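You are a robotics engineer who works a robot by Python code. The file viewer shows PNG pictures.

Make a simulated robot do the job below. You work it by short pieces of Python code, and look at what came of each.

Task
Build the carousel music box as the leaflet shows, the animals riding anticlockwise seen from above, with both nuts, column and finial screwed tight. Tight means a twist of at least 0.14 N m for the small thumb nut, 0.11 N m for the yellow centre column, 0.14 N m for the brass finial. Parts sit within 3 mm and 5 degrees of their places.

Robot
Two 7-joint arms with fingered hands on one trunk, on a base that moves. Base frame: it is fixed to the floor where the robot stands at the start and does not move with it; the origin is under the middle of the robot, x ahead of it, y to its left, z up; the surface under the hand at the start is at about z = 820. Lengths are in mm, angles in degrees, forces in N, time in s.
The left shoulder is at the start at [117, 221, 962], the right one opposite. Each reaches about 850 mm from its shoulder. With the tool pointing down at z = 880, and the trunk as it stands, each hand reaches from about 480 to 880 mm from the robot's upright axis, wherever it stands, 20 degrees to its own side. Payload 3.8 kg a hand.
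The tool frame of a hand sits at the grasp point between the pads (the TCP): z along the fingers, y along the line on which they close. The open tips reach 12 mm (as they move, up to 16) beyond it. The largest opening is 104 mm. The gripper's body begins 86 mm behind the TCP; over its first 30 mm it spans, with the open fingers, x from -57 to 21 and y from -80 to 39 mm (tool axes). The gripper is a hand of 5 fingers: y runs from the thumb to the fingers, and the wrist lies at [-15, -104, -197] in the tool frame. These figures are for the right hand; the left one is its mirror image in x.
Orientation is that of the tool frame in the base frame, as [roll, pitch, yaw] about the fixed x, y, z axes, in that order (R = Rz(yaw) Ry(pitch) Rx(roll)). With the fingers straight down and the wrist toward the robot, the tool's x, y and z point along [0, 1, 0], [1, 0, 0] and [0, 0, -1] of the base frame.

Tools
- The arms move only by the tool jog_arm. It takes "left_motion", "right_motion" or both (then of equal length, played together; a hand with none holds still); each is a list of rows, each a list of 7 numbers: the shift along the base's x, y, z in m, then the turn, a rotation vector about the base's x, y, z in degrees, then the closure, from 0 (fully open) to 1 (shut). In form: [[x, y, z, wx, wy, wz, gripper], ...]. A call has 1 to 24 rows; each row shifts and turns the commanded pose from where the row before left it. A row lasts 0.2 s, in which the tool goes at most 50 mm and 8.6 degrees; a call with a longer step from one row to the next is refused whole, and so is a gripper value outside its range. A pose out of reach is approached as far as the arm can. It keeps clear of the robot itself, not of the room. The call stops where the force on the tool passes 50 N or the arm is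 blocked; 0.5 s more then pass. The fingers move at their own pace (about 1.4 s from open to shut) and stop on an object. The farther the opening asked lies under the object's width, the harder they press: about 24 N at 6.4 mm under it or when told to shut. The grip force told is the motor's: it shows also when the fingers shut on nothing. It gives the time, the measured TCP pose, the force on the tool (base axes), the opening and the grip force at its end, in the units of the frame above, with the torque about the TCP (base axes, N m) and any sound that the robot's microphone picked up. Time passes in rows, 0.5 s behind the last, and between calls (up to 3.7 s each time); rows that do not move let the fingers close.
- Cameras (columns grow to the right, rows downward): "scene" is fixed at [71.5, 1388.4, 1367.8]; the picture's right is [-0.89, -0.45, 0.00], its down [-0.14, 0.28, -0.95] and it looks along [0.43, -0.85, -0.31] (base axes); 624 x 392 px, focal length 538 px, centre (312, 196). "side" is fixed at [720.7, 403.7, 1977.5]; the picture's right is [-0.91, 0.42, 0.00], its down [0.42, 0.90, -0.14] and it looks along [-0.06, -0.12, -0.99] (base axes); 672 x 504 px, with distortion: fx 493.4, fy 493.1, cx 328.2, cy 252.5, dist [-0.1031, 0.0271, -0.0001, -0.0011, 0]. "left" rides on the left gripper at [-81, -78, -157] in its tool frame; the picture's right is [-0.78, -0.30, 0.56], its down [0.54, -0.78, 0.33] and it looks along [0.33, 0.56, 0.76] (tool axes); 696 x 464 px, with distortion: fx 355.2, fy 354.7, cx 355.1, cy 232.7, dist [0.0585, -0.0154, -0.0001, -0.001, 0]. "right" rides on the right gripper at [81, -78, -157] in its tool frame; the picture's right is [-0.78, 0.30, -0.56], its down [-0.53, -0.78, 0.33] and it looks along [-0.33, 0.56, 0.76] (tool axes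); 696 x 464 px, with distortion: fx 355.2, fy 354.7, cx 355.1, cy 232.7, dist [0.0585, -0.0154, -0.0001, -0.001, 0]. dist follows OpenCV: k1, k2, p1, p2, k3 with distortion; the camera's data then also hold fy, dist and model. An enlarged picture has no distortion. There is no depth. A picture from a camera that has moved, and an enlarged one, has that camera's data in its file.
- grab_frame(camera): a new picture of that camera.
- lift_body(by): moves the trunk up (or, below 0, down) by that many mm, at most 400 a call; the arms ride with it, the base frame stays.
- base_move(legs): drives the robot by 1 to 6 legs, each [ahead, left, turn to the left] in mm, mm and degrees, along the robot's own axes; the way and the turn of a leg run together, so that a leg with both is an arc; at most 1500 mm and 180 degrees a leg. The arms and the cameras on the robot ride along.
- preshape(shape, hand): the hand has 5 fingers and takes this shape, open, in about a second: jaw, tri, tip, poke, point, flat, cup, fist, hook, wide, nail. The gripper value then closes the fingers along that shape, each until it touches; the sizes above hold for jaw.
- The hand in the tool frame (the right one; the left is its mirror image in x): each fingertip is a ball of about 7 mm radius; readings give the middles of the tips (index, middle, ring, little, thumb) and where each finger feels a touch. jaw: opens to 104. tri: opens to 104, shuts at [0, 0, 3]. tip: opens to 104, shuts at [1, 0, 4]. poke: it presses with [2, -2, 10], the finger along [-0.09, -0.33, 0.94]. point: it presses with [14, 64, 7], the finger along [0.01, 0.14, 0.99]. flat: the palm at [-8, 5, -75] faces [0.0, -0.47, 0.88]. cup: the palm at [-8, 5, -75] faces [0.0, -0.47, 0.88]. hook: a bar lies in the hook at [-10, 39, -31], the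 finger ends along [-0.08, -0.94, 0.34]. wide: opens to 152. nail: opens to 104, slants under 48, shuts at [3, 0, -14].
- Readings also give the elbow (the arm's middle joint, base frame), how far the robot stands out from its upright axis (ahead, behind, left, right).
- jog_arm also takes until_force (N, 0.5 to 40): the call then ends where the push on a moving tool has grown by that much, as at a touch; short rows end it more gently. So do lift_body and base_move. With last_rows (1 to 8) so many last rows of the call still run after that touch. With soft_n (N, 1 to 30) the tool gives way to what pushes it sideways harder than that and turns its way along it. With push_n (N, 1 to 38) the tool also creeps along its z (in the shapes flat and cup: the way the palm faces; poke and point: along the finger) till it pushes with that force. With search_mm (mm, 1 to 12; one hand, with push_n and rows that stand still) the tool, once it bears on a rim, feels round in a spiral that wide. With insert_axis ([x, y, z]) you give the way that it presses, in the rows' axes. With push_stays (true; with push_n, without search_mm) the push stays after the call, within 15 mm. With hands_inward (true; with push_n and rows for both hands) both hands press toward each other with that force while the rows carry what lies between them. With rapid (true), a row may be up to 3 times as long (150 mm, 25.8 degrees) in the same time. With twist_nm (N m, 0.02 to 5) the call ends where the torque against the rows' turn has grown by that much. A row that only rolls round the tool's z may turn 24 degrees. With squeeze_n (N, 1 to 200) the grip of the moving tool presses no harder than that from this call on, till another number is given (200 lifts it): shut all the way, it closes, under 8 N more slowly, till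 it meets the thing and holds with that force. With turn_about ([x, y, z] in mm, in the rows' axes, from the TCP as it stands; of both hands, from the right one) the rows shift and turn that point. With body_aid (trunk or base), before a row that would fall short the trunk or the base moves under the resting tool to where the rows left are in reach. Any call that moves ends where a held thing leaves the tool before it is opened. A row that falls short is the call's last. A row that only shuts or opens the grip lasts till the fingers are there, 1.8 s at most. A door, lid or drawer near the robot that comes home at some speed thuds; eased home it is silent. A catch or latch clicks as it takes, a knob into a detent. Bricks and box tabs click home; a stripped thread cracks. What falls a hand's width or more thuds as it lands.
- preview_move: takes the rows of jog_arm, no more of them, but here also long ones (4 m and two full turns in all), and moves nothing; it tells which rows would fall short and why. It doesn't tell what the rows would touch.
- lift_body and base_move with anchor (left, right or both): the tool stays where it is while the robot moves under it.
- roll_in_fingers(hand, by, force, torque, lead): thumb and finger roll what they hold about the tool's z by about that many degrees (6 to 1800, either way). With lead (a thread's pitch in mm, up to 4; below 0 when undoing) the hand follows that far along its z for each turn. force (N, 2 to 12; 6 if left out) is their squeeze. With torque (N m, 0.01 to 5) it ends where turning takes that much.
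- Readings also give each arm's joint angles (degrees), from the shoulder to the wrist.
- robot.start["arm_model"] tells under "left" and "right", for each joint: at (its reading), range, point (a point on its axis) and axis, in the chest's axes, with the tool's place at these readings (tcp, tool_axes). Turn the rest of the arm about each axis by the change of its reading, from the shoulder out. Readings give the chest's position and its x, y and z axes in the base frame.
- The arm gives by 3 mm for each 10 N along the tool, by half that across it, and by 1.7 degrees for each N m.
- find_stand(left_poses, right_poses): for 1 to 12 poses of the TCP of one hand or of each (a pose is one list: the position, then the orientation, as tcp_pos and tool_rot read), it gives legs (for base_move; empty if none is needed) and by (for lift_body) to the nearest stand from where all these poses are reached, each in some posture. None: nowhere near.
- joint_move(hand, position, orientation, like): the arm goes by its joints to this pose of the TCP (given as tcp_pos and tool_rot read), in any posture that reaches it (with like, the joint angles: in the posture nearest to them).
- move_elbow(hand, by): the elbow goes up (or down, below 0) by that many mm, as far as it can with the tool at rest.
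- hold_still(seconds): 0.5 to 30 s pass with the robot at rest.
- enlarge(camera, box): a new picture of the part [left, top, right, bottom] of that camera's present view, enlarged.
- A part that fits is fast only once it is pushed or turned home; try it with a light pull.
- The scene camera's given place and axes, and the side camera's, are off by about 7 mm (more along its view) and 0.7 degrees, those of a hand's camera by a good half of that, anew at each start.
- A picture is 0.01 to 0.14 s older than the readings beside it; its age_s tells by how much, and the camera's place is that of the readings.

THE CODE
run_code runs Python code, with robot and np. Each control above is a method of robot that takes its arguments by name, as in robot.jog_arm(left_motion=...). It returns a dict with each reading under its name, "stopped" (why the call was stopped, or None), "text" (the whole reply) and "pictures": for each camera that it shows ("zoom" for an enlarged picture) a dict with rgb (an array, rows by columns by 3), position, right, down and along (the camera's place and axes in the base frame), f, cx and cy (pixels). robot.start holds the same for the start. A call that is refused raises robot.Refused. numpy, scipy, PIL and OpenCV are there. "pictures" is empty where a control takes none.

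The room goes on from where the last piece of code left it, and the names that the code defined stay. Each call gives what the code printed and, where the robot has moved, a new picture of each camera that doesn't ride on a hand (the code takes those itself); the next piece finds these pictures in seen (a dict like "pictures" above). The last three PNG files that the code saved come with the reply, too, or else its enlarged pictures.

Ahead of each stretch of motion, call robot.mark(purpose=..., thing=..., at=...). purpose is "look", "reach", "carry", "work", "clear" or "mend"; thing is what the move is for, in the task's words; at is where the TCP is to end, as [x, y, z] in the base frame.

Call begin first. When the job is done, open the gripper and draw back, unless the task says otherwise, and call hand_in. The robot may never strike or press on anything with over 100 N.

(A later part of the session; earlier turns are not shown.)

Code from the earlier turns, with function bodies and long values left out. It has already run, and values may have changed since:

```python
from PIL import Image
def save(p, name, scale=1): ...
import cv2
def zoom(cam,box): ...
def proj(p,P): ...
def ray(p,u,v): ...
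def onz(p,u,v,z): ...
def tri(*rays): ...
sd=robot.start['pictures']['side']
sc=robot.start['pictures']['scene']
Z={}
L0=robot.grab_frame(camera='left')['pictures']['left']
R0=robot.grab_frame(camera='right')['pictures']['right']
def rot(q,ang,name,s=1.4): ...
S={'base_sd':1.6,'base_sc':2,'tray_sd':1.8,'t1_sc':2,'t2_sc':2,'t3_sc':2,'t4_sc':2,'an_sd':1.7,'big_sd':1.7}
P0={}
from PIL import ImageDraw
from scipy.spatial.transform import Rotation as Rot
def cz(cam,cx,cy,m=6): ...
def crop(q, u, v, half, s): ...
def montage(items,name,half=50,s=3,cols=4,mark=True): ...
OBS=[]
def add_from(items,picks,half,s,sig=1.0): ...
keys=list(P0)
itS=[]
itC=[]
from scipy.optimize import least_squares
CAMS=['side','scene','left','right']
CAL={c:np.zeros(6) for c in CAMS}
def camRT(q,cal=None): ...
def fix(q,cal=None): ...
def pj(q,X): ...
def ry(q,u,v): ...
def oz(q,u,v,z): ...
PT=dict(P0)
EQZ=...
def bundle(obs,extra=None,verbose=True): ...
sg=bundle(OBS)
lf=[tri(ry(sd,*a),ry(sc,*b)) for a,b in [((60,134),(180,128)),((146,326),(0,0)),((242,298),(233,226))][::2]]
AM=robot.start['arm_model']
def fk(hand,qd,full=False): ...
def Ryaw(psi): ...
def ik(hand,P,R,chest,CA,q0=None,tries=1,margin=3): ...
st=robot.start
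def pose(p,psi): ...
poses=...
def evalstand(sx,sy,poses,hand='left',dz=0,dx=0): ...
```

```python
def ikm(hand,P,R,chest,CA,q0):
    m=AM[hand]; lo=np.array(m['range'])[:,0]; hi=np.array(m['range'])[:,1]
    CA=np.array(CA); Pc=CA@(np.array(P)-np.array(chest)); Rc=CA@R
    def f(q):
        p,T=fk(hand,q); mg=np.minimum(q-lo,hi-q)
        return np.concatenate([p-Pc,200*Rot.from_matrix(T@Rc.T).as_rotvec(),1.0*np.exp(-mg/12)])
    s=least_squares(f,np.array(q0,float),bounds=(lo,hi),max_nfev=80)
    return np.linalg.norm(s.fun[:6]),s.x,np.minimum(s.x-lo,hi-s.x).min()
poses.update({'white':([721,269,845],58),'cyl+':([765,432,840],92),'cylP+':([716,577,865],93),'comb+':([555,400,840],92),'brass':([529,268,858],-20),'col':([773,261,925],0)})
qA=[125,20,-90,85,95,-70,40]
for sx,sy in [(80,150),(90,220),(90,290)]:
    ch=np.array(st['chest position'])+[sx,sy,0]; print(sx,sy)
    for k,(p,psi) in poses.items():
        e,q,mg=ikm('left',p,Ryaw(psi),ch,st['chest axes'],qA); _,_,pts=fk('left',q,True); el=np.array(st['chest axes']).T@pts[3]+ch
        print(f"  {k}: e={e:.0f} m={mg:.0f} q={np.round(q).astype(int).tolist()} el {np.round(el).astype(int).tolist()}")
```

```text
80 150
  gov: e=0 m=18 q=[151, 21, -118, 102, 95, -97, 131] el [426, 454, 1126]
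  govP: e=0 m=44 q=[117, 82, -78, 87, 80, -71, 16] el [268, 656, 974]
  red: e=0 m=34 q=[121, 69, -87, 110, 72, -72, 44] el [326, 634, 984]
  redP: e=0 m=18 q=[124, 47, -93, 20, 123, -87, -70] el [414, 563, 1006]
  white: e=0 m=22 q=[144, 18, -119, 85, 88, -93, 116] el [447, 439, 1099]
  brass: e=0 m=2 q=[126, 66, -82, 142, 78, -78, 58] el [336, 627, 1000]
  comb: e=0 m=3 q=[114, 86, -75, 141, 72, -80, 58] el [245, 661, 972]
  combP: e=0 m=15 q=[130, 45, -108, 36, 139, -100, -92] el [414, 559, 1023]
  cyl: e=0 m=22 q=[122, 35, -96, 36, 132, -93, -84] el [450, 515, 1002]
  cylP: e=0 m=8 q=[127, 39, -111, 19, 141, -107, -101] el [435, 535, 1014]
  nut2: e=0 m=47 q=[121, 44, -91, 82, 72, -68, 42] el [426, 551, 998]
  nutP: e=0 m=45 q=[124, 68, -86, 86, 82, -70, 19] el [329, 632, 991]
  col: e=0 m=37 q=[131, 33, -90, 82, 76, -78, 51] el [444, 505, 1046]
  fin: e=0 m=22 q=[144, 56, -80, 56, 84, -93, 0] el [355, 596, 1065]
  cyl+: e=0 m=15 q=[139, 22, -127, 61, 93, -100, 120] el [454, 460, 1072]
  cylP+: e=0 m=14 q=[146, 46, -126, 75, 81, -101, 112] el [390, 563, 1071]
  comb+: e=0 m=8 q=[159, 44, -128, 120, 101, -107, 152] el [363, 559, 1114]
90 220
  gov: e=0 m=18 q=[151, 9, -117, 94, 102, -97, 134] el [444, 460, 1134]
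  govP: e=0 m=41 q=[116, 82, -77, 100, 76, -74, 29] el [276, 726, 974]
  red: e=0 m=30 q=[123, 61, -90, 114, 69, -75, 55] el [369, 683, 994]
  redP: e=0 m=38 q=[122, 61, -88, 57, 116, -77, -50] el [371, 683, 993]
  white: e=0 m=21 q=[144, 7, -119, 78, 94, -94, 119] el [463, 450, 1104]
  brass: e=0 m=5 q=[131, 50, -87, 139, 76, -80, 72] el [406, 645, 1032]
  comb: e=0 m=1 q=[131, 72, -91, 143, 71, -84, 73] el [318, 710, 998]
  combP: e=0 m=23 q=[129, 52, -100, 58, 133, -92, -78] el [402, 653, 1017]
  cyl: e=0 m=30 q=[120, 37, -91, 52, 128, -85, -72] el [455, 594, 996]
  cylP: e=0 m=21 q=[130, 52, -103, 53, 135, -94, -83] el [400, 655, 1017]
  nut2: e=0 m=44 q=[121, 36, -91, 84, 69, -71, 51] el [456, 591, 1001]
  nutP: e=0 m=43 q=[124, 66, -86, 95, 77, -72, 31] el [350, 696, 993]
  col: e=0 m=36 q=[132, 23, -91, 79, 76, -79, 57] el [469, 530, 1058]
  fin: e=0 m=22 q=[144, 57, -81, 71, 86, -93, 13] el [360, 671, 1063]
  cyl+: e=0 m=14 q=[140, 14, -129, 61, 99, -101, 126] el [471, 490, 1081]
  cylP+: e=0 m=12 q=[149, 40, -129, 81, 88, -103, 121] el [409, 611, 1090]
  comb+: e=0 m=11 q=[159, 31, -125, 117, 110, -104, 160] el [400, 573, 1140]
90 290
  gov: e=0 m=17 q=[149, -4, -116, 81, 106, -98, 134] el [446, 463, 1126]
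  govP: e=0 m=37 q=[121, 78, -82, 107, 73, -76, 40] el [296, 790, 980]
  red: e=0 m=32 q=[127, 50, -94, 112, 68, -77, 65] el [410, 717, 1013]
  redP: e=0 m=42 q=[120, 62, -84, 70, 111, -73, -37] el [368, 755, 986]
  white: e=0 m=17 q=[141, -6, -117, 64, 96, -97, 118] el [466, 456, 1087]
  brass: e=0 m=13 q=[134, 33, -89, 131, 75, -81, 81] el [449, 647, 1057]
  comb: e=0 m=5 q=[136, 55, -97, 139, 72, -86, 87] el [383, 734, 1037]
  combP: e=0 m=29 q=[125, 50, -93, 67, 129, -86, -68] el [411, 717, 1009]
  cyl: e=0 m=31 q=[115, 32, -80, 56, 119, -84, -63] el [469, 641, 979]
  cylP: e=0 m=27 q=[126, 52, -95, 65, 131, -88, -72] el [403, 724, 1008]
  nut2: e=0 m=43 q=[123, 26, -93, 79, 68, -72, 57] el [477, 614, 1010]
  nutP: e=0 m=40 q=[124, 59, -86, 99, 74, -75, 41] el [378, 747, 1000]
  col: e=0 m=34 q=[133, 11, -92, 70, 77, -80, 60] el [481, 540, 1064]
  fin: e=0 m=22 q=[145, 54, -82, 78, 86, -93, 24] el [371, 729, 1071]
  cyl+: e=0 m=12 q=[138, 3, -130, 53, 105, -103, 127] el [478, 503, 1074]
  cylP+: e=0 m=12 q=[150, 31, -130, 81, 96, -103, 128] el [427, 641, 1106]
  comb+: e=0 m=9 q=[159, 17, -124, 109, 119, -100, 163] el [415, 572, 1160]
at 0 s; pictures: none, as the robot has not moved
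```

```python
LAST=dict(robot.start)
def upd(r):
    global LAST
    LAST={**LAST,**{k:v for k,v in r.items() if k!='pictures'}}
    return r
def show(r,h='left'):
    print('t',r.get('time'),'stop:',r.get('stopped'),'| pos',r[h+'_tcp_pos'],'rot',r[h+'_tool_rot'],'F',r[h+'_ft_force'],'M',r[h+'_moment'],'w',r[h+'_width'],'g',r[h+'_grasp_force'])
robot.mark(purpose='reach',thing='black governor gear',at=[639,257,900])
r=upd(robot.base_move(legs=[[70,277,0]])); print(r['text'])
r=upd(robot.preshape(shape='tip',hand='left')); print(r['text'])
def grab(cam):
    p=robot.grab_frame(camera=cam)['pictures'][cam]; p['cam']=cam; return p
L1=grab('left'); R1=grab('right'); save(L1,'a.png',1.5); save(R1,'b.png',1.5)
```

```text
time: 2.4
left_tcp_pos: [455.6, 736.5, 1065.2]
left_tool_rot: [-179.9, 0.0, 89.8]
left_ft_force: [-0.2, 0.1, -0.8]
left_moment: [-0.02, -0.02, 0.02]
left_width: 103.6
left_grasp_force: 0.1
left_shape: jaw
left_fingertips: [[-5.8, 57.4, 3.0], [11.2, 58.9, 4.4], [28.1, 59.7, -0.4], [43.1, 57.1, -19.3], [0.2, -59.1, 2.7]]
left_joint angles: [12.4, 86.9, 72.5, 105.4, 95.0, -115.2, 13.8]
left_elbow: [199.6, 794.5, 973.3]
right_tcp_pos: [603.3, 321.6, 1116.8]
right_tool_rot: [179.9, 0.0, 89.9]
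right_ft_force: [0.3, -0.7, -0.8]
right_moment: [0.0, 0.02, -0.01]
right_width: 103.6
right_grasp_force: 0.1
right_shape: jaw
right_fingertips: [[5.8, 58.0, 2.1], [-11.3, 59.3, 4.2], [-27.6, 59.4, 0.1], [-43.1, 56.4, -19.1], [-0.4, -59.1, 1.4]]
right_joint angles: [143.0, 7.3, -64.3, 74.0, -103.6, 111.8, -117.4]
right_elbow: [433.7, 46.9, 1122.0]
trunk travel left (down, up): [-69.0, 387.0]
robot x, y, heading: [75.6, 278.7, -0.1]
stands out: [607.0, 363.0, 572.0, 348.0]
chest position: [151.5, 280.6, 977.1]
chest axes: [[0.9251, -0.0033, -0.3797], [0.0031, 1.0, -0.001], [0.3797, -0.0003, 0.9251]]
time: 3.2
left_tcp_pos: [455.8, 737.2, 1063.9]
left_tool_rot: [180.0, -0.1, 89.8]
left_ft_force: [-0.2, 0.0, 0.4]
left_moment: [-0.03, 0.02, -0.01]
left_width: 98.9
left_grasp_force: 0.0
left_shape: tip
left_fingertips: [[-0.3, 57.6, 3.3], [9.3, -4.2, -45.3], [25.0, -6.1, -52.6], [35.2, -8.9, -55.5], [0.2, -59.1, 2.7]]
left_joint angles: [12.4, 86.9, 72.5, 105.4, 95.0, -115.2, 13.8]
left_elbow: [202.2, 791.7, 973.1]
right_tcp_pos: [602.1, 320.7, 1117.7]
right_tool_rot: [179.9, -0.1, 89.9]
right_ft_force: [0.2, 0.8, -0.2]
right_moment: [-0.02, 0.01, -0.01]
right_width: 103.6
right_grasp_force: 0.0
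right_shape: jaw
right_fingertips: [[5.8, 58.0, 2.1], [-11.3, 59.3, 4.2], [-27.6, 59.4, 0.1], [-43.1, 56.4, -19.1], [-0.4, -59.1, 1.4]]
right_joint angles: [143.0, 7.3, -64.3, 74.0, -103.6, 111.8, -117.4]
right_elbow: [432.1, 44.8, 1121.2]
trunk travel left (down, up): [-69.0, 387.0]
robot x, y, heading: [75.5, 278.3, -0.1]
stands out: [607.0, 363.0, 572.0, 348.0]
chest position: [151.6, 279.7, 976.7]
chest axes: [[0.9252, -0.0032, -0.3796], [0.0034, 1.0, -0.0002], [0.3796, -0.0011, 0.9252]]
at 3 s; pictures: scene, side, a.png, b.png
```

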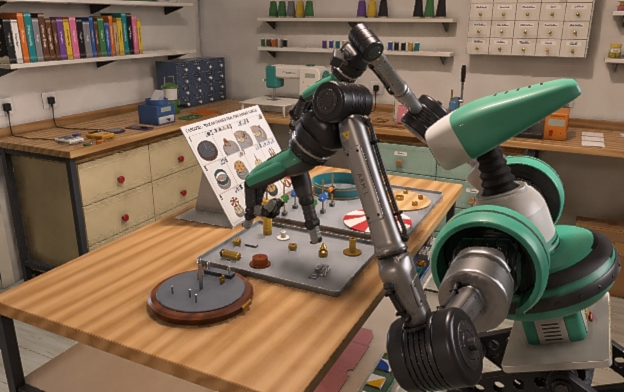

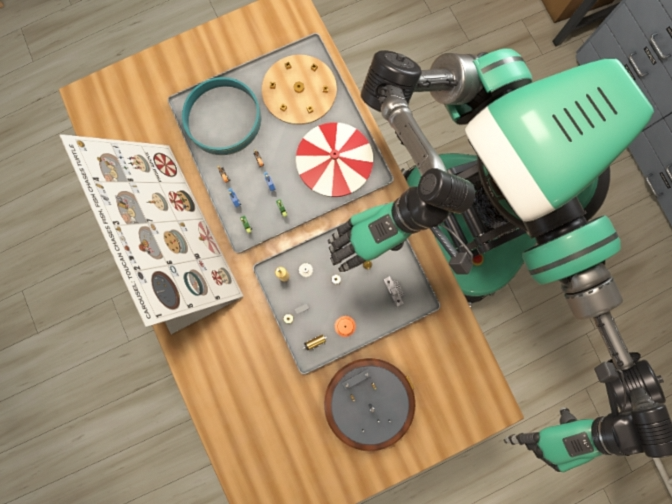

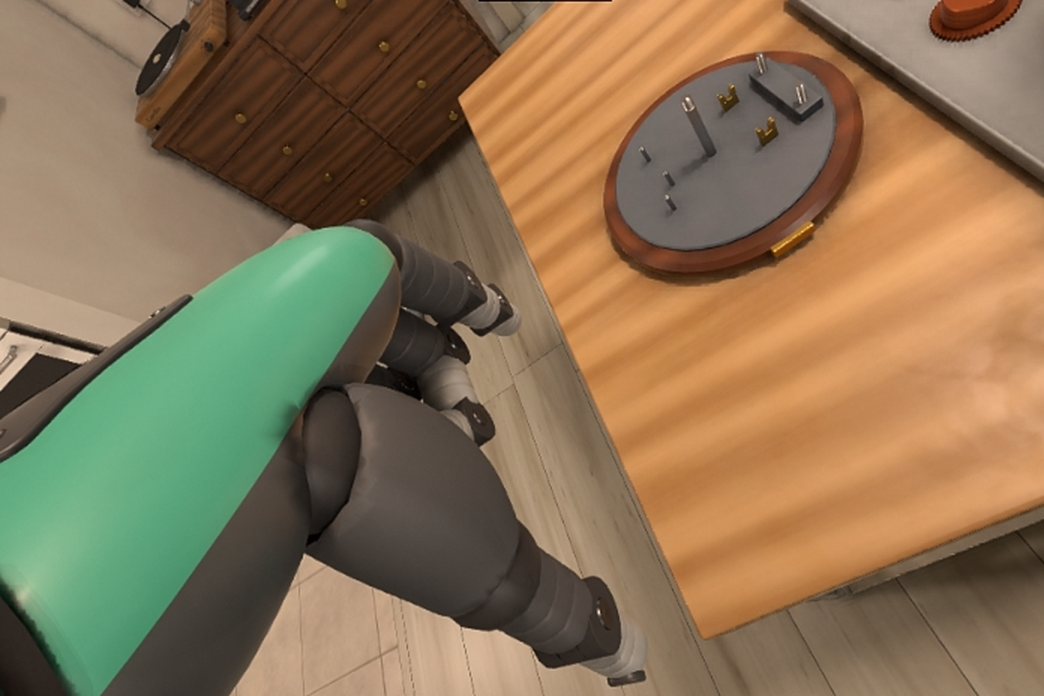

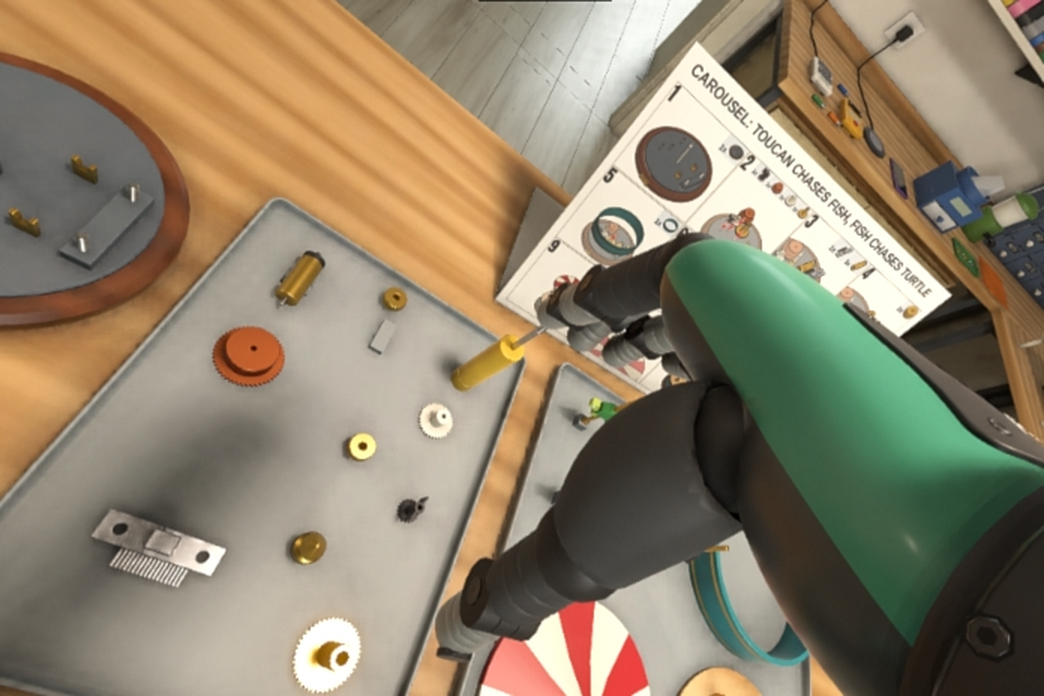

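```python
from scipy import ndimage as ndi
def circ(X,r,n=48,ax=(0,0,1)):
    ax=np.array(ax,float); ax/=np.linalg.norm(ax); a=np.cross(ax,[0,1,0] if abs(ax[1])<.9 else [1,0,0]); a/=np.linalg.norm(a); b=np.cross(ax,a)
    t=np.linspace(0,2*np.pi,n,endpoint=False); return np.array(X)+r*(np.outer(np.cos(t),a)+np.outer(np.sin(t),b))
def grads(q,sig=0.9):
    if 'G' not in q:
        g=np.sqrt(q['rgb'].astype(np.float32)); q['G']=(ndi.gaussian_filter(g,(sig,sig,0),order=(0,1,0)),ndi.gaussian_filter(g,(sig,sig,0),order=(1,0,0)))
    return q['G']
def findcircle(q,X,r,search=40,ax=(0,0,1)):
    gx,gy=grads(q); E=pj(q,circ(X,r,ax=ax)); c=pj(q,X)[0]
    T=np.roll(E,-1,0)-np.roll(E,1,0); N=np.stack([T[:,1],-T[:,0]],1); N/=np.linalg.norm(N,axis=1)[:,None]
    def score(D):
        mx=(E[None,:,0]+D[:,None,0]-.5).astype(np.float32); my=(E[None,:,1]+D[:,None,1]-.5).astype(np.float32)
        a=cv2.remap(gx,mx,my,cv2.INTER_LINEAR); b=cv2.remap(gy,mx,my,cv2.INTER_LINEAR)
        al=np.linalg.norm(a*N[None,:,0,None]+b*N[None,:,1,None],axis=2); ac=np.linalg.norm(-a*N[None,:,1,None]+b*N[None,:,0,None],axis=2)
        return np.sqrt(np.maximum(al-0.7*ac,0)).mean(1)
    g=np.arange(-search,search+1,1.); D=np.stack(np.meshgrid(g,g),-1).reshape(-1,2); d=D[np.argmax(score(D))]
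    g=np.arange(-1.5,1.51,.15); D=d+np.stack(np.meshgrid(g,g),-1).reshape(-1,2); s=score(D); d=D[np.argmax(s)]
    return c+d,float(s.max())
RAD={'white':2.3,'black':2.3,'red':2.3,'brass':4.3,'nut1':3.3,'nut2':3.3,'combH1':3.8,'combH2':3.8,'canopy':3.3,'platform':4.3}
def zat(cam,X,ref=None,m=6):
    ref=ref or {'side':sd,'scene':sc}.get(cam) or grab(cam)
    u,v=pj(ref,X)[0]; return cz(cam,u,v,m)
def views(cam,names,ref=None):
    ref=ref or {'side':sd,'scene':sc}.get(cam) or grab(cam); it=[]
    for k in names:
        q=zat(cam,PT[k],ref); u,v=pj(q,PT[k])[0]
        if k in RAD: (u,v),s=findcircle(q,PT[k],RAD[k],25)
        it.append((k,q,u,v))
    return it
itL=views('left',['spindle','studA','studB','pinR','pinW','pinK'],L1)
itR=views('right',['studA','studB','red','nut1','nut2','white','black','brass','combH1','combH2','finial','cylE1'],R1)
montage(itL+itR,'a.png',half=40,s=2.5,cols=6)
a=zat('scene',[456,737,1110],m=3.5); save(a,'b.png',1.6)
```

```text
at 3 s; pictures: a.png, b.png
```

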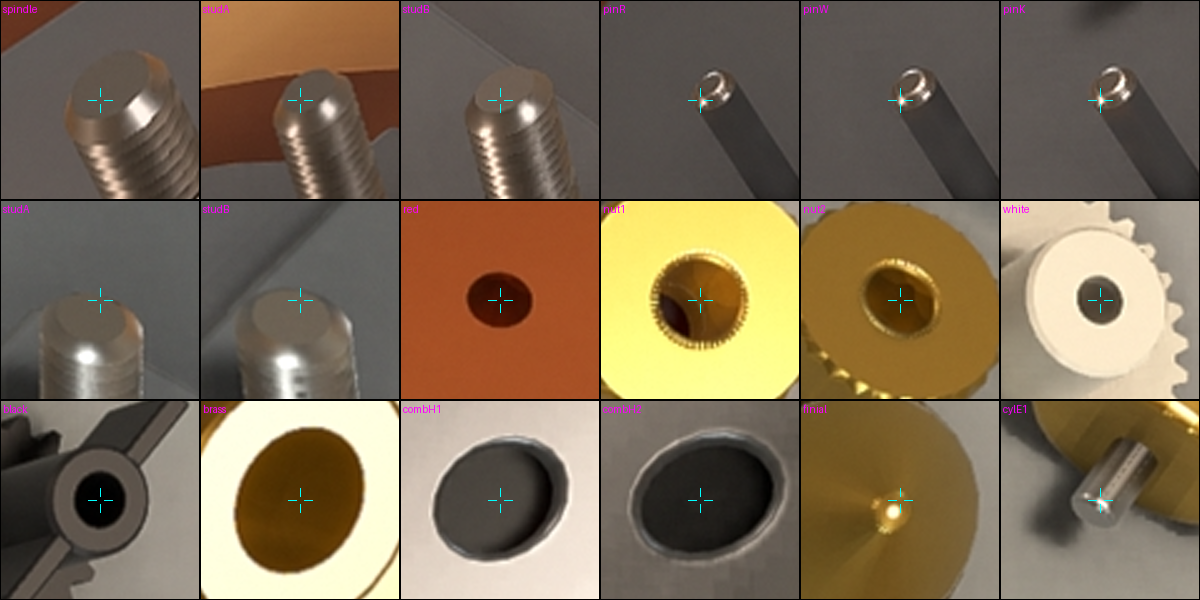

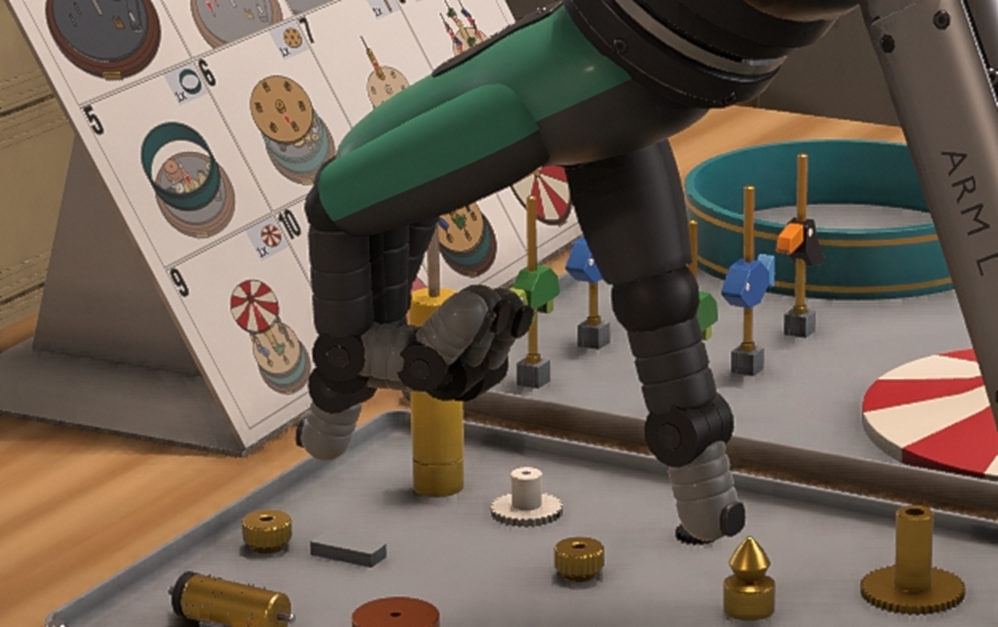

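```python
add_from(itL,{'spindle':(115,82),'studA':(114,89),'studB':(109,88),'pinR':(111,85),'pinW':(112,84),'pinK':(111,83)},40,2.5,1.0)
c0=(100,100)
add_from(itR,{'studA':(93,118,1.5),'studB':(91,120,1.5),'red':c0,'nut1':(99,100),'nut2':(101,98),'white':c0,'black':c0,'brass':c0,'combH1':(101,99),'combH2':(108,96),'finial':(92,112),'cylE1':(95,108)},40,2.5,1.0)
STOP={}
def skey(q): return (q['cam'],)+tuple(np.round(q['position'],1))
def camRT(q,cal=None):
    R=np.array([q['right'],q['down'],q['along']],float).T
    U,_,Vt=np.linalg.svd(R); R=U@Vt; t=np.array(q['position'],float)
    if cal is not None: return R,t
    c=CAL[q['cam']]; s=STOP.get(skey(q),np.zeros(6))
    R=Rot.from_rotvec(np.radians(s[3:])).as_matrix()@R; t=t+s[:3]
    return R@Rot.from_rotvec(np.radians(c[3:])).as_matrix(), t+R@c[:3]
SIGSTOP=np.array([.6,.6,.6,.08,.08,.08])
def bundle(obs,extra=None,verbose=True):
    names=sorted({o[0] for o in obs}); ix={n:i for i,n in enumerate(names)}
    stops=sorted({skey(o[1]) for o in obs if o[1]['cam'] in('left','right')}); ns=len(stops)
    x0=np.concatenate([np.concatenate([CAL[c] for c in CAMS])]+[PT[n] for n in names]+[STOP.get(s,np.zeros(6)) for s in stops])
    RT=[camRT(o[1],0) for o in obs]; R0s=np.array([a for a,b in RT]); t0s=np.array([b for a,b in RT])
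    ci=np.array([CAMS.index(o[1]['cam']) for o in obs]); pi=np.array([ix[o[0]] for o in obs])
    si=np.array([stops.index(skey(o[1])) if skey(o[1]) in stops else ns for o in obs])
    uv=np.array([[(o[2]-o[1]['cx'])/o[1]['f'],(o[3]-o[1]['cy'])/o[1]['f']] for o in obs]); w=np.array([o[1]['f']/o[4] for o in obs])
    pri=np.array([[4,4,8,.45,.45,.45]]*2+[[2.3,2.3,5,.25,.25,.25]]*2); nP=3*len(names)
    def res(x):
        c=x[:24].reshape(4,6); P=x[24:24+nP].reshape(-1,3); s=np.vstack([x[24+nP:].reshape(-1,6),np.zeros(6)])
        dR=Rot.from_rotvec(np.radians(c[:,3:])).as_matrix(); sR=Rot.from_rotvec(np.radians(s[:,3:])).as_matrix()
        Xc=np.einsum('nji,nj->ni',sR[si]@R0s,P[pi]-t0s-s[si,:3])-c[ci,:3]; Xc=np.einsum('nji,nj->ni',dR[ci],Xc)
        r=[((Xc[:,:2]/Xc[:,2:]-uv)*w[:,None]).ravel(),(c/pri).ravel(),(s[:-1]/SIGSTOP).ravel()]
        for g in EQZ:
            z=np.array([P[ix[n],2] for n in g if n in ix])
            if len(z)>1: r.append((z-z.mean())/0.1)
        if extra: r.append(np.array(extra({n:P[ix[n]] for n in names},dict(zip(CAMS,c)))))
        return np.concatenate(r)
    s=least_squares(res,x0,loss='soft_l1',f_scale=2.0,x_scale='jac')
    for i,c in enumerate(CAMS): CAL[c]=s.x[6*i:6*i+6]
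    for n in names: PT[n]=s.x[24+3*ix[n]:27+3*ix[n]]
    for i,k in enumerate(stops): STOP[k]=s.x[24+nP+6*i:30+nP+6*i]
    cov=np.linalg.pinv(s.jac.T@s.jac); sg=np.sqrt(np.diag(cov))
    r=s.fun[:2*len(obs)].reshape(-1,2)
    if verbose:
        for i,c in enumerate(CAMS): print(c,CAL[c],'+-',sg[6*i:6*i+6])
        for k in stops[-8:]: print(' ',k[0],np.array(k[1:]),STOP[k])
        print('rms',round(np.sqrt((r**2).mean()),2),'worst',[(obs[i][0],obs[i][1]['cam'],np.round(r[i]*obs[i][4],1).tolist()) for i in np.argsort(-np.abs(r).max(1))[:5]])
    return {n:sg[24+3*ix[n]:27+3*ix[n]] for n in names}
sg=bundle(OBS)
for n in ['spindle','studA','studB','pinR','pinW','pinK','black','red','combH1']: print(n,PT[n],sg[n])
# fingertip overlay
def tool(r=None,h='left'):
    r=r or LAST; return np.array(r[h+'_tcp_pos'],float),Rot.from_euler('xyz',r[h+'_tool_rot'],degrees=True).as_matrix()
def overlay(q,curves,s=1,box=None,col=(0,255,255)):
    im=Image.fromarray(q['rgb']); 
    if box is None: box=(0,0,im.width,im.height)
    im=im.crop(box).resize((int((box[2]-box[0])*s),int((box[3]-box[1])*s)),Image.BICUBIC); d=ImageDraw.Draw(im)
    for C in curves:
        E=(pj(q,C)-box[:2])*s-0.5
        for x,y in E: d.rectangle([x-.6,y-.6,x+.6,y+.6],fill=col)
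    return im
def ball(q,X,r): return circ(X,r,40,ax=np.array(X)-fix(q)['position'])
def tile(ims,name,cols=3):
    w=max(i.width for i in ims);h=max(i.height for i in ims); M=Image.new('RGB',(w*min(cols,len(ims)),h*((len(ims)+cols-1)//cols)))
    for i,m in enumerate(ims): M.paste(m,((i%cols)*w,(i//cols)*h))
    M.save(name)
def around(q,X,hw,hh=None):
    u,v=pj(q,X)[0]; hh=hh or hw; return (int(u-hw),int(v-hh),int(u+hw),int(v+hh))
ims=[]
for h,cams in (('left',('scene','side','left')),('right',('side','right'))):
    p,R=tool(h=h)
    for i in (0,4):
        X=p+R@np.array(LAST[h+'_fingertips'][i])
        for cam in cams:
            if h=='right' and i==4 and cam=='side': continue
            m=3 if cam==h else 6; q=zat(cam,X,m=m); ims.append(overlay(q,[ball(q,X,7)],2,around(q,X,75)))
tile(ims,'a.png',3)
```

```text
side [-2.31  0.96 -4.59  0.32 -0.14 -0.51] +- [2.58 2.32 3.15 0.09 0.11 0.11]
scene [-0.07 -1.73 16.54 -0.16  0.03 -0.27] +- [2.59 2.54 3.63 0.08 0.11 0.08]
left [-2.82  2.23 11.95  0.08 -0.13 -0.19] +- [2.04 1.87 2.59 0.12 0.12 0.12]
right [1.67 2.88 0.4  0.06 0.12 0.25] +- [1.85 1.94 2.72 0.11 0.11 0.11]
  left [ 304.3  377.2 1222.6] [ 0.39 -0.04 -0.25  0.   -0.03 -0.03]
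  left [ 379.1  654.7 1221.7] [-0.38  0.28  0.21 -0.01  0.01  0.04]
  right [ 454.4  124.  1275.6] [-0.37  0.08 -0.31  0.01 -0.    0.02]
  right [ 525.8  402.7 1274.3] [ 0.27 -0.26  0.31 -0.01 -0.02 -0.04]
rms 0.4 worst [('studB', 'scene', [0.2, 0.6]), ('turN', 'scene', [-0.1, -0.6]), ('studB', 'left', [0.0, -1.5]), ('studA', 'left', [-0.5, -1.5]), ('pinR', 'scene', [-0.5, -0.1])]
spindle [714.56 608.91 913.82] [2.22 2.09 2.6 ]
studA [743.29 544.62 873.91] [2.27 2.09 2.65]
studB [693.36 541.77 873.96] [2.22 2.06 2.65]
pinR [752.32 651.31 864.63] [2.29 2.18 2.66]
pinW [712.55 647.01 864.6 ] [2.25 2.15 2.65]
pinK [689.6  656.97 864.67] [2.23 2.15 2.65]
black [639.26 256.73 853.25] [2.28 2.02 2.73]
red [691.68 425.49 847.05] [2.25 2.03 2.7 ]
combH1 [555.76 374.21 832.2 ] [2.2  1.98 2.71]
at 3 s; pictures: a.png
```

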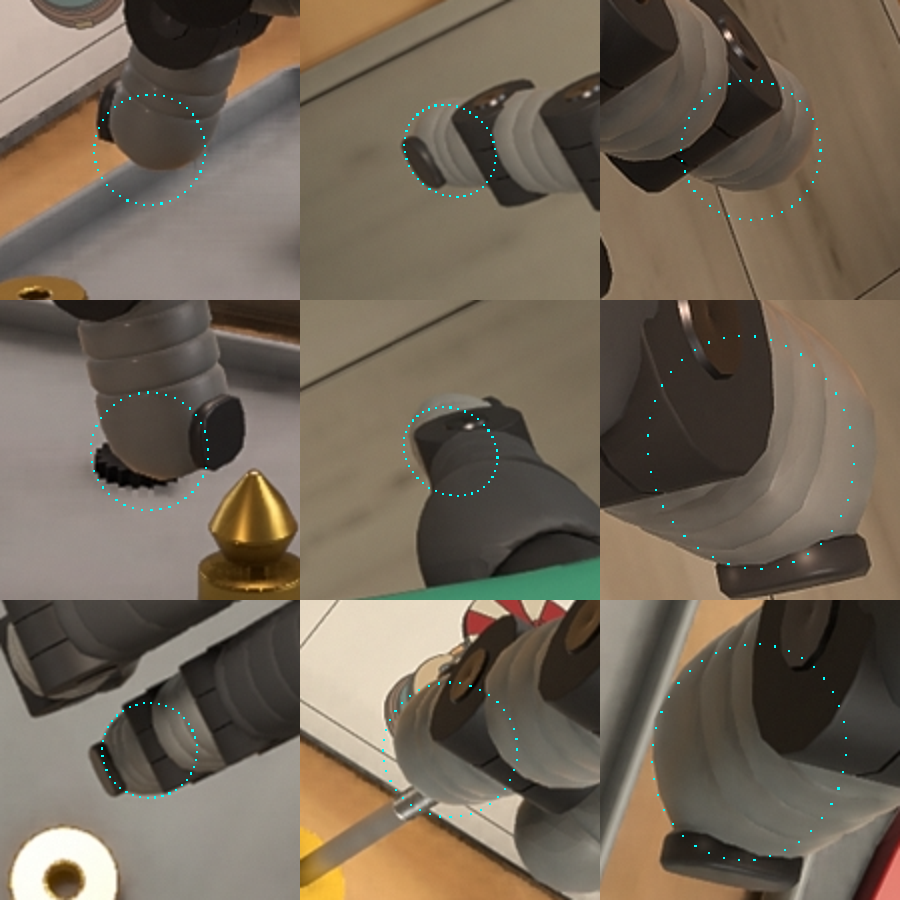

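```python
TIES=[]
def bundle(obs,extra=None,verbose=True):
    names=sorted({o[0] for o in obs}); ix={n:i for i,n in enumerate(names)}
    stops=sorted({skey(o[1]) for o in obs if o[1]['cam'] in('left','right')}); ns=len(stops)
    x0=np.concatenate([np.concatenate([CAL[c] for c in CAMS])]+[PT[n] for n in names]+[STOP.get(s,np.zeros(6)) for s in stops])
    RT=[camRT(o[1],0) for o in obs]; R0s=np.array([a for a,b in RT]); t0s=np.array([b for a,b in RT])
    ci=np.array([CAMS.index(o[1]['cam']) for o in obs]); pi=np.array([ix[o[0]] for o in obs])
    si=np.array([stops.index(skey(o[1])) if skey(o[1]) in stops else ns for o in obs])
    uv=np.array([[(o[2]-o[1]['cx'])/o[1]['f'],(o[3]-o[1]['cy'])/o[1]['f']] for o in obs]); w=np.array([o[1]['f']/o[4] for o in obs])
    pri=np.array([[4,4,8,.45,.45,.45]]*2+[[2.3,2.3,5,.25,.25,.25]]*2); nP=3*len(names)
    ties=[t for t in TIES if t[0] in ix and t[2] in stops]
    def res(x):
        c=x[:24].reshape(4,6); P=x[24:24+nP].reshape(-1,3); s=np.vstack([x[24+nP:].reshape(-1,6),np.zeros(6)])
        dR=Rot.from_rotvec(np.radians(c[:,3:])).as_matrix(); sR=Rot.from_rotvec(np.radians(s[:,3:])).as_matrix()
        Xc=np.einsum('nji,nj->ni',sR[si]@R0s,P[pi]-t0s-s[si,:3])-c[ci,:3]; Xc=np.einsum('nji,nj->ni',dR[ci],Xc)
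        r=[((Xc[:,:2]/Xc[:,2:]-uv)*w[:,None]).ravel(),(c/pri).ravel(),(s[:-1]/SIGSTOP).ravel()]
        for g in EQZ:
            z=np.array([P[ix[n],2] for n in g if n in ix])
            if len(z)>1: r.append((z-z.mean())/0.1)
        for n,X,k,sig in ties:
            j=stops.index(k); t=np.array(k[1:]); r.append((P[ix[n]]-(t+sR[j]@(X-t)+s[j,:3]))/sig)
        if extra: r.append(np.array(extra({n:P[ix[n]] for n in names},dict(zip(CAMS,c)))))
        return np.concatenate(r)
    s=least_squares(res,x0,loss='soft_l1',f_scale=2.0,x_scale='jac')
    for i,c in enumerate(CAMS): CAL[c]=s.x[6*i:6*i+6]
    for n in names: PT[n]=s.x[24+3*ix[n]:27+3*ix[n]]
    for i,k in enumerate(stops): STOP[k]=s.x[24+nP+6*i:30+nP+6*i]
    cov=np.linalg.pinv(s.jac.T@s.jac); sg=np.sqrt(np.diag(cov))
    r=s.fun[:2*len(obs)].reshape(-1,2)
    if verbose:
        for i,c in enumerate(CAMS): print(c,CAL[c],'+-',sg[6*i:6*i+6])
        if verbose==2:
            for k in stops: print(' ',k[0],np.array(k[1:]),STOP[k])
        print('rms',round(np.sqrt((r**2).mean()),2),'worst',[(obs[i][0],obs[i][1]['cam'],np.round(r[i]*obs[i][4],1).tolist()) for i in np.argsort(-np.abs(r).max(1))[:5]])
    return {n:sg[24+3*ix[n]:27+3*ix[n]] for n in names}
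picks=iter([(164,117,2),(152,146,2),(149,126,3),(158,123,2),(156,138,2),(168,135,6),(148,152,2),(159,142,3),(150,150,6)])
new=[]
for h,cams,ref in (('left',('scene','side','left'),L1),('right',('side','right'),R1)):
    p,R=tool(h=h)
    for i in (0,4):
        X=p+R@np.array(LAST[h+'_fingertips'][i]); nm=f'tip{h}{i}_1'; PT[nm]=X; TIES.append((nm,X,skey(ref),0.3))
        for cam in cams:
            if h=='right' and i==4 and cam=='side': continue
            m=3 if cam==h else 6; q=zat(cam,X,m=m); b=around(q,X,75); x,y,s_=next(picks); new.append((nm,q,b[0]+x/2,b[1]+y/2,s_))
OBS+=new
sg=bundle(OBS,verbose=2)
for n in ['spindle','studA','studB','pinR','pinW','pinK','black','red','combH1']: print(n,PT[n],sg[n])
```

```text
side [-2.37  1.54 -6.35  0.31 -0.16 -0.47] +- [1.73 1.55 1.52 0.08 0.1  0.08]
scene [-1.44  1.39 11.67 -0.14  0.07 -0.25] +- [1.52 1.33 1.87 0.07 0.08 0.07]
left [-3.12  4.63 13.5   0.09 -0.11 -0.17] +- [0.63 0.66 0.77 0.11 0.11 0.1 ]
right [1.14 3.35 1.26 0.02 0.12 0.27] +- [0.6  0.62 0.79 0.1  0.1  0.09]
  left [ 304.3  377.2 1222.6] [ 0.34 -0.64 -0.14 -0.04 -0.04 -0.06]
  left [ 379.1  654.7 1221.7] [-0.34  0.2   0.55  0.01 -0.01  0.05]
  right [ 454.4  124.  1275.6] [-0.63  0.03 -0.42 -0.    0.01  0.02]
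  right [ 525.8  402.7 1274.3] [ 0.48  0.36  0.05  0.04 -0.02 -0.03]
rms 0.42 worst [('turN', 'scene', [-0.1, -0.6]), ('studB', 'left', [-0.1, -1.7]), ('pinR', 'scene', [-0.6, -0.1]), ('studA', 'left', [-0.7, -1.7]), ('studB', 'scene', [0.2, 0.5])]
spindle [715.49 610.58 910.74] [0.69 0.68 0.77]
studA [744.3  545.98 870.67] [0.72 0.68 0.81]
studB [694.15 543.13 870.72] [0.67 0.65 0.8 ]
pinR [753.44 653.16 861.32] [0.77 0.76 0.82]
pinW [713.49 648.88 861.28] [0.73 0.73 0.81]
pinK [690.44 658.89 861.35] [0.71 0.72 0.81]
black [639.6  256.92 849.99] [0.69 0.65 0.89]
red [692.38 426.36 843.7 ] [0.68 0.63 0.85]
combH1 [555.83 374.97 828.79] [0.61 0.59 0.84]
at 3 s; pictures: 144_zoom.png, 146_zoom.png, 148_zoom.png
```

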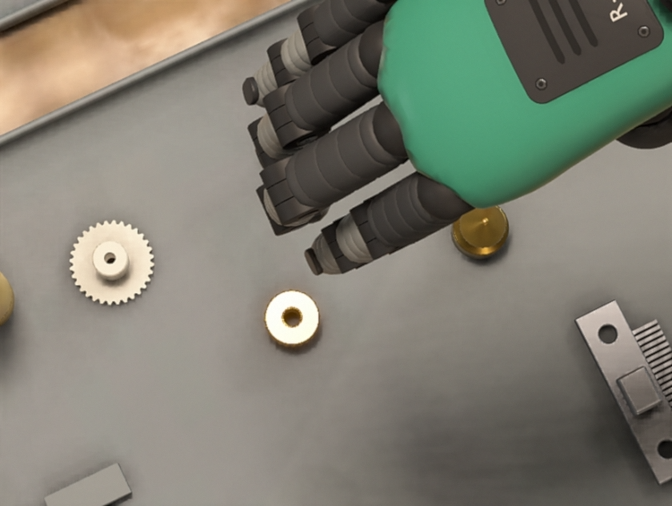

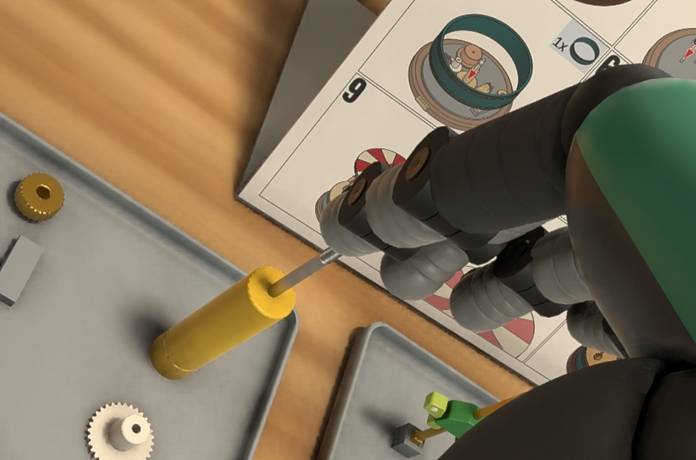

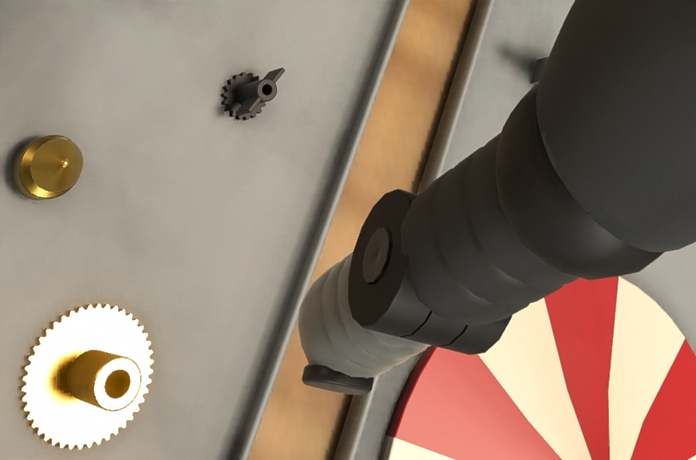

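```python
for k in Z: Z[k]['cam']='side' if k.endswith('sd') else 'scene'
def zal(q,u,v,xy):
    o,d=ry(q,u,v); t=((np.array(xy[:2])-o[:2])@d[:2])/(d[:2]@d[:2]); X=o+t*d
    return round(float(X[2]),1), round(float(np.cross(np.r_[d[:2],0]/np.linalg.norm(d[:2]),np.r_[X[:2]-xy[:2],0])[2]),1)
def zz(n,k,*pts): print(k,[zal(Z[n],u/S[n],v/S[n],PT[k]) for u,v in pts],'top',round(PT[k][2],1))
zz('base_sc','spindle',(616,397),(659,397),(598,120),(641,120))
zz('base_sc','pinR',(310,451),(333,451)); zz('base_sc','pinK',(569,547),(592,547))
zz('base_sc','studA',(707,177),(739,177)); zz('base_sc','studB',(929,224),(961,224))
zz('t1_sc','white',(894,291),(959,291),(895,358),(850,361),(1005,361),(850,375))
zz('t1_sc','red',(553,594),(740,594),(555,668),(520,673),(777,673),(521,688))
zz('t1_sc','nut1',(986,452),(1093,452),(987,486),(1004,508),(1075,508))
zz('t2_sc','black',(503,171),(544,171),(504,262),(479,268),(569,268),(480,283))
zz('t2_sc','brass',(952,231),(1030,231),(949,388),(875,388),(1099,388),(875,403))
zz('t2_sc','finial',(583,385),(692,385),(583,440),(594,341),(682,341))
zz('t1_sc','column',(685,318),(793,318),(684,255))
zz('t3_sc','column',(0,417),(101,417),(28,237),(54,237),(33,411),(57,411))
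for k in ['touF','canopy','platform','cylE1','combH2']: print(k,PT[k])
qa=zat('left',[718,565,860],L1,m=6); save(qa,'a.png',1.7)
qb=zat('right',[765,432,835],R1,m=6); save(qb,'b.png',1.2)
qc=zat('right',[718,565,860],R1,m=3); save(qc,'c.png',1.2)
```

```text
spindle [(844.4, 4.1), (843.5, -3.6), (900.1, 4.0), (899.4, -3.6)] top 910.7
pinR [(844.2, 2.0), (843.6, -1.9)] top 861.3
pinK [(843.8, 2.1), (843.3, -1.8)] top 861.4
studA [(854.4, 3.4), (853.8, -2.6)] top 870.7
studB [(854.4, 3.4), (854.0, -2.7)] top 870.7
white [(843.8, 6.9), (843.5, -6.9), (828.3, 6.9), (827.9, 16.6), (827.2, -16.6), (824.6, 16.6)] top 843.9
red [(844.3, 17.7), (842.8, -17.8), (828.8, 17.8), (828.2, 24.5), (826.0, -24.6), (825.0, 24.4)] top 843.7
nut1 [(836.7, 10.9), (836.4, -10.9), (829.2, 10.8), (824.2, 7.4), (824.0, -7.1)] top 838.0
black [(849.4, 4.5), (849.5, -4.1), (828.7, 4.2), (827.4, 9.5), (827.5, -9.5), (823.9, 9.3)] top 850.0
brass [(861.3, 7.9), (861.9, -7.6), (827.0, 7.6), (826.5, 22.5), (828.4, -22.5), (823.2, 22.5)] top 861.9
finial [(835.7, 10.7), (836.1, -11.0), (823.8, 10.6), (845.2, 8.6), (845.5, -8.9)] top 857.9
column [(825.2, 11.6), (824.5, -12.0), (840.0, 11.4)] top 973.4
column [(918.7, 9.7), (918.1, -11.9), (958.9, 2.8), (958.7, -2.7), (919.8, 2.6), (919.7, -2.5)] top 973.4
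touF [804.96 -14.64 924.34]
canopy [546.49  49.42 868.31]
platform [ 549.6  -156.62  842.32]
cylE1 [740.48 430.36 833.22]
combH2 [554.33 425.09 828.77]
at 3 s; pictures: a.png, b.png, c.png
```

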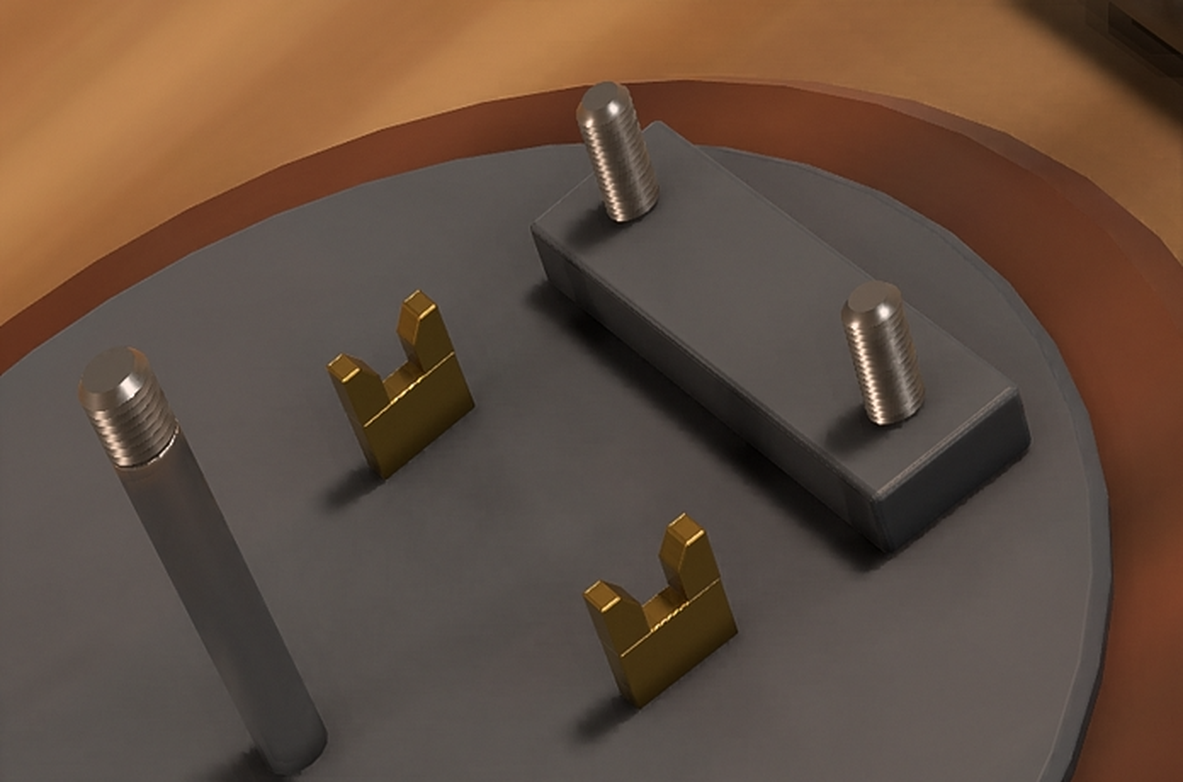

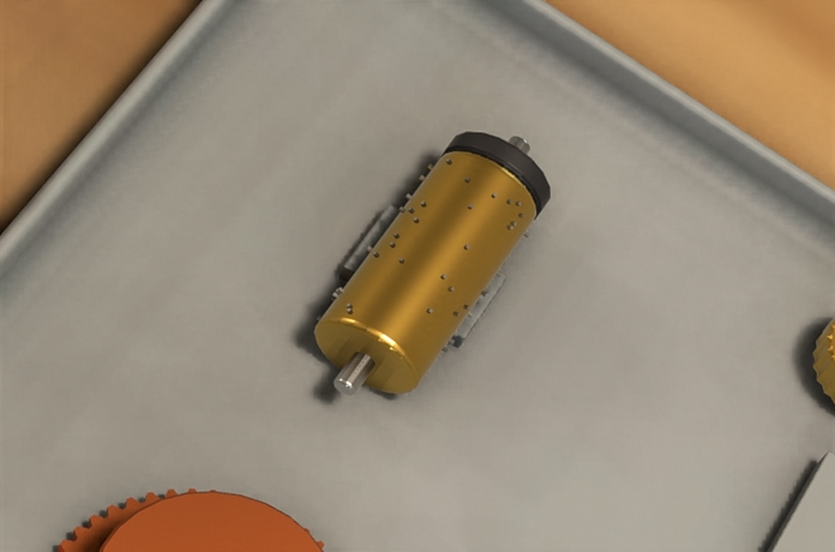

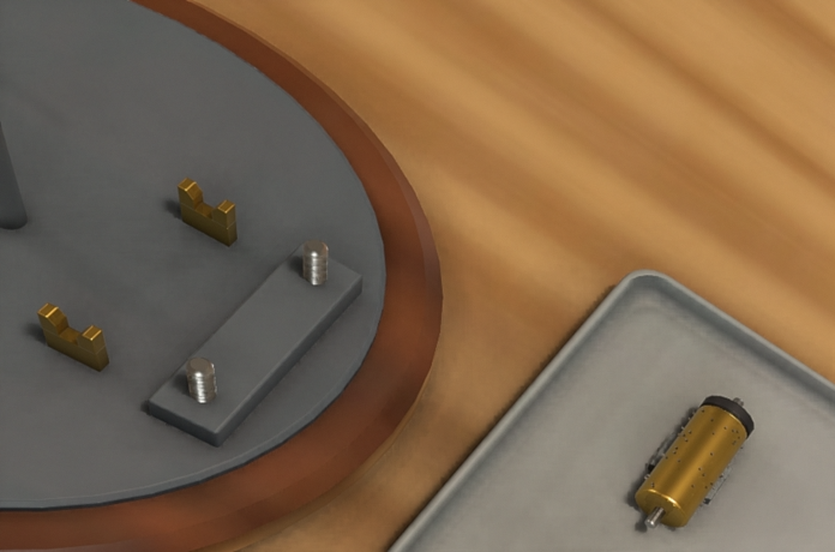

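```python
for nm,a,c in [('bA+',(344,365),(187,185)),('bA-',(417,302),(227,205)),('bB+',(601,594),(47,311)),('bB-',(683,527),(92,332))]:
    X,e=tri(ry(qa,a[0]/1.7,a[1]/1.7),ry(qc,c[0]/1.2,c[1]/1.2)); PT[nm]=X; print(nm,X,e)
bA=(PT['bA+']+PT['bA-'])/2; bB=(PT['bB+']+PT['bB-'])/2
print('slot',zal(qa,402/1.7,381/1.7,bA),zal(qa,664/1.7,608/1.7,bB),'mid',(bA+bB)/2,np.linalg.norm(bA-bB),np.degrees(np.arctan2(*(bA-bB)[1::-1])))
d=PT['studA']-PT['studB']; print('stud heading',np.degrees(np.arctan2(d[1],d[0])))
def ortho(q,c,z,half,s=8):
    # top view of plane z: right = +x, up = +y
    n=int(2*half*s); g=(np.arange(n)+.5)/s-half; X,Y=np.meshgrid(c[0]+g,c[1]-g)
    E=pj(q,np.stack([X.ravel(),Y.ravel(),np.full(n*n,z)],1)).reshape(n,n,2).astype(np.float32)-.5
    im=Image.fromarray(cv2.remap(q['rgb'],E[...,0],E[...,1],cv2.INTER_CUBIC)); d=ImageDraw.Draw(im)
    for k in range(int(np.ceil((c[0]-half)/10)),int((c[0]+half)/10)+1):
        x=(k*10-c[0]+half)*s; d.line([x,0,x,8],fill=(255,0,0)); d.text((x-8,9),str(k*10),fill=(255,0,0))
    for k in range(int(np.ceil((c[1]-half)/10)),int((c[1]+half)/10)+1):
        y=(c[1]+half-k*10)*s; d.line([0,y,8,y],fill=(255,0,0)); d.text((9,y-5),str(k*10),fill=(255,0,0))
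    return im
tile([ortho(zat('side',[770,430,833]),[770,430],833.2,40,6),ortho(zat('right',[555,400,830],R1,m=4),[555,400],828.8,40,6),ortho(zat('right',PT['black'],R1),[640,257],849.5,20,12)],'a.png',3)
zz('t2_sc','combH1',(638,558))
X,e=tri(ry(Z['tray_sd'],892/1.8,459/1.8),ry(Z['t2_sc'],584/2,570/2)); print('comb block top',X,e)
```

```text
bA+ [744.32 582.36 861.45] [0.3, 0.3]
bA- [745.46 572.07 861.37] [0.15, 0.15]
bB+ [690.1  579.44 861.64] [0.37, 0.37]
bB- [691.04 569.   861.66] [0.27, 0.27]
slot (853.2, -0.1) (853.3, -0.3) mid [717.73 575.72 861.53] 54.40758026502111 3.1521331246572792
stud heading 3.2463909294987485
combH1 [(829.0, 0.1)] top 828.8
comb block top [555.03 399.83 837.37] [0.17, 0.17]
at 3 s; pictures: a.png
```

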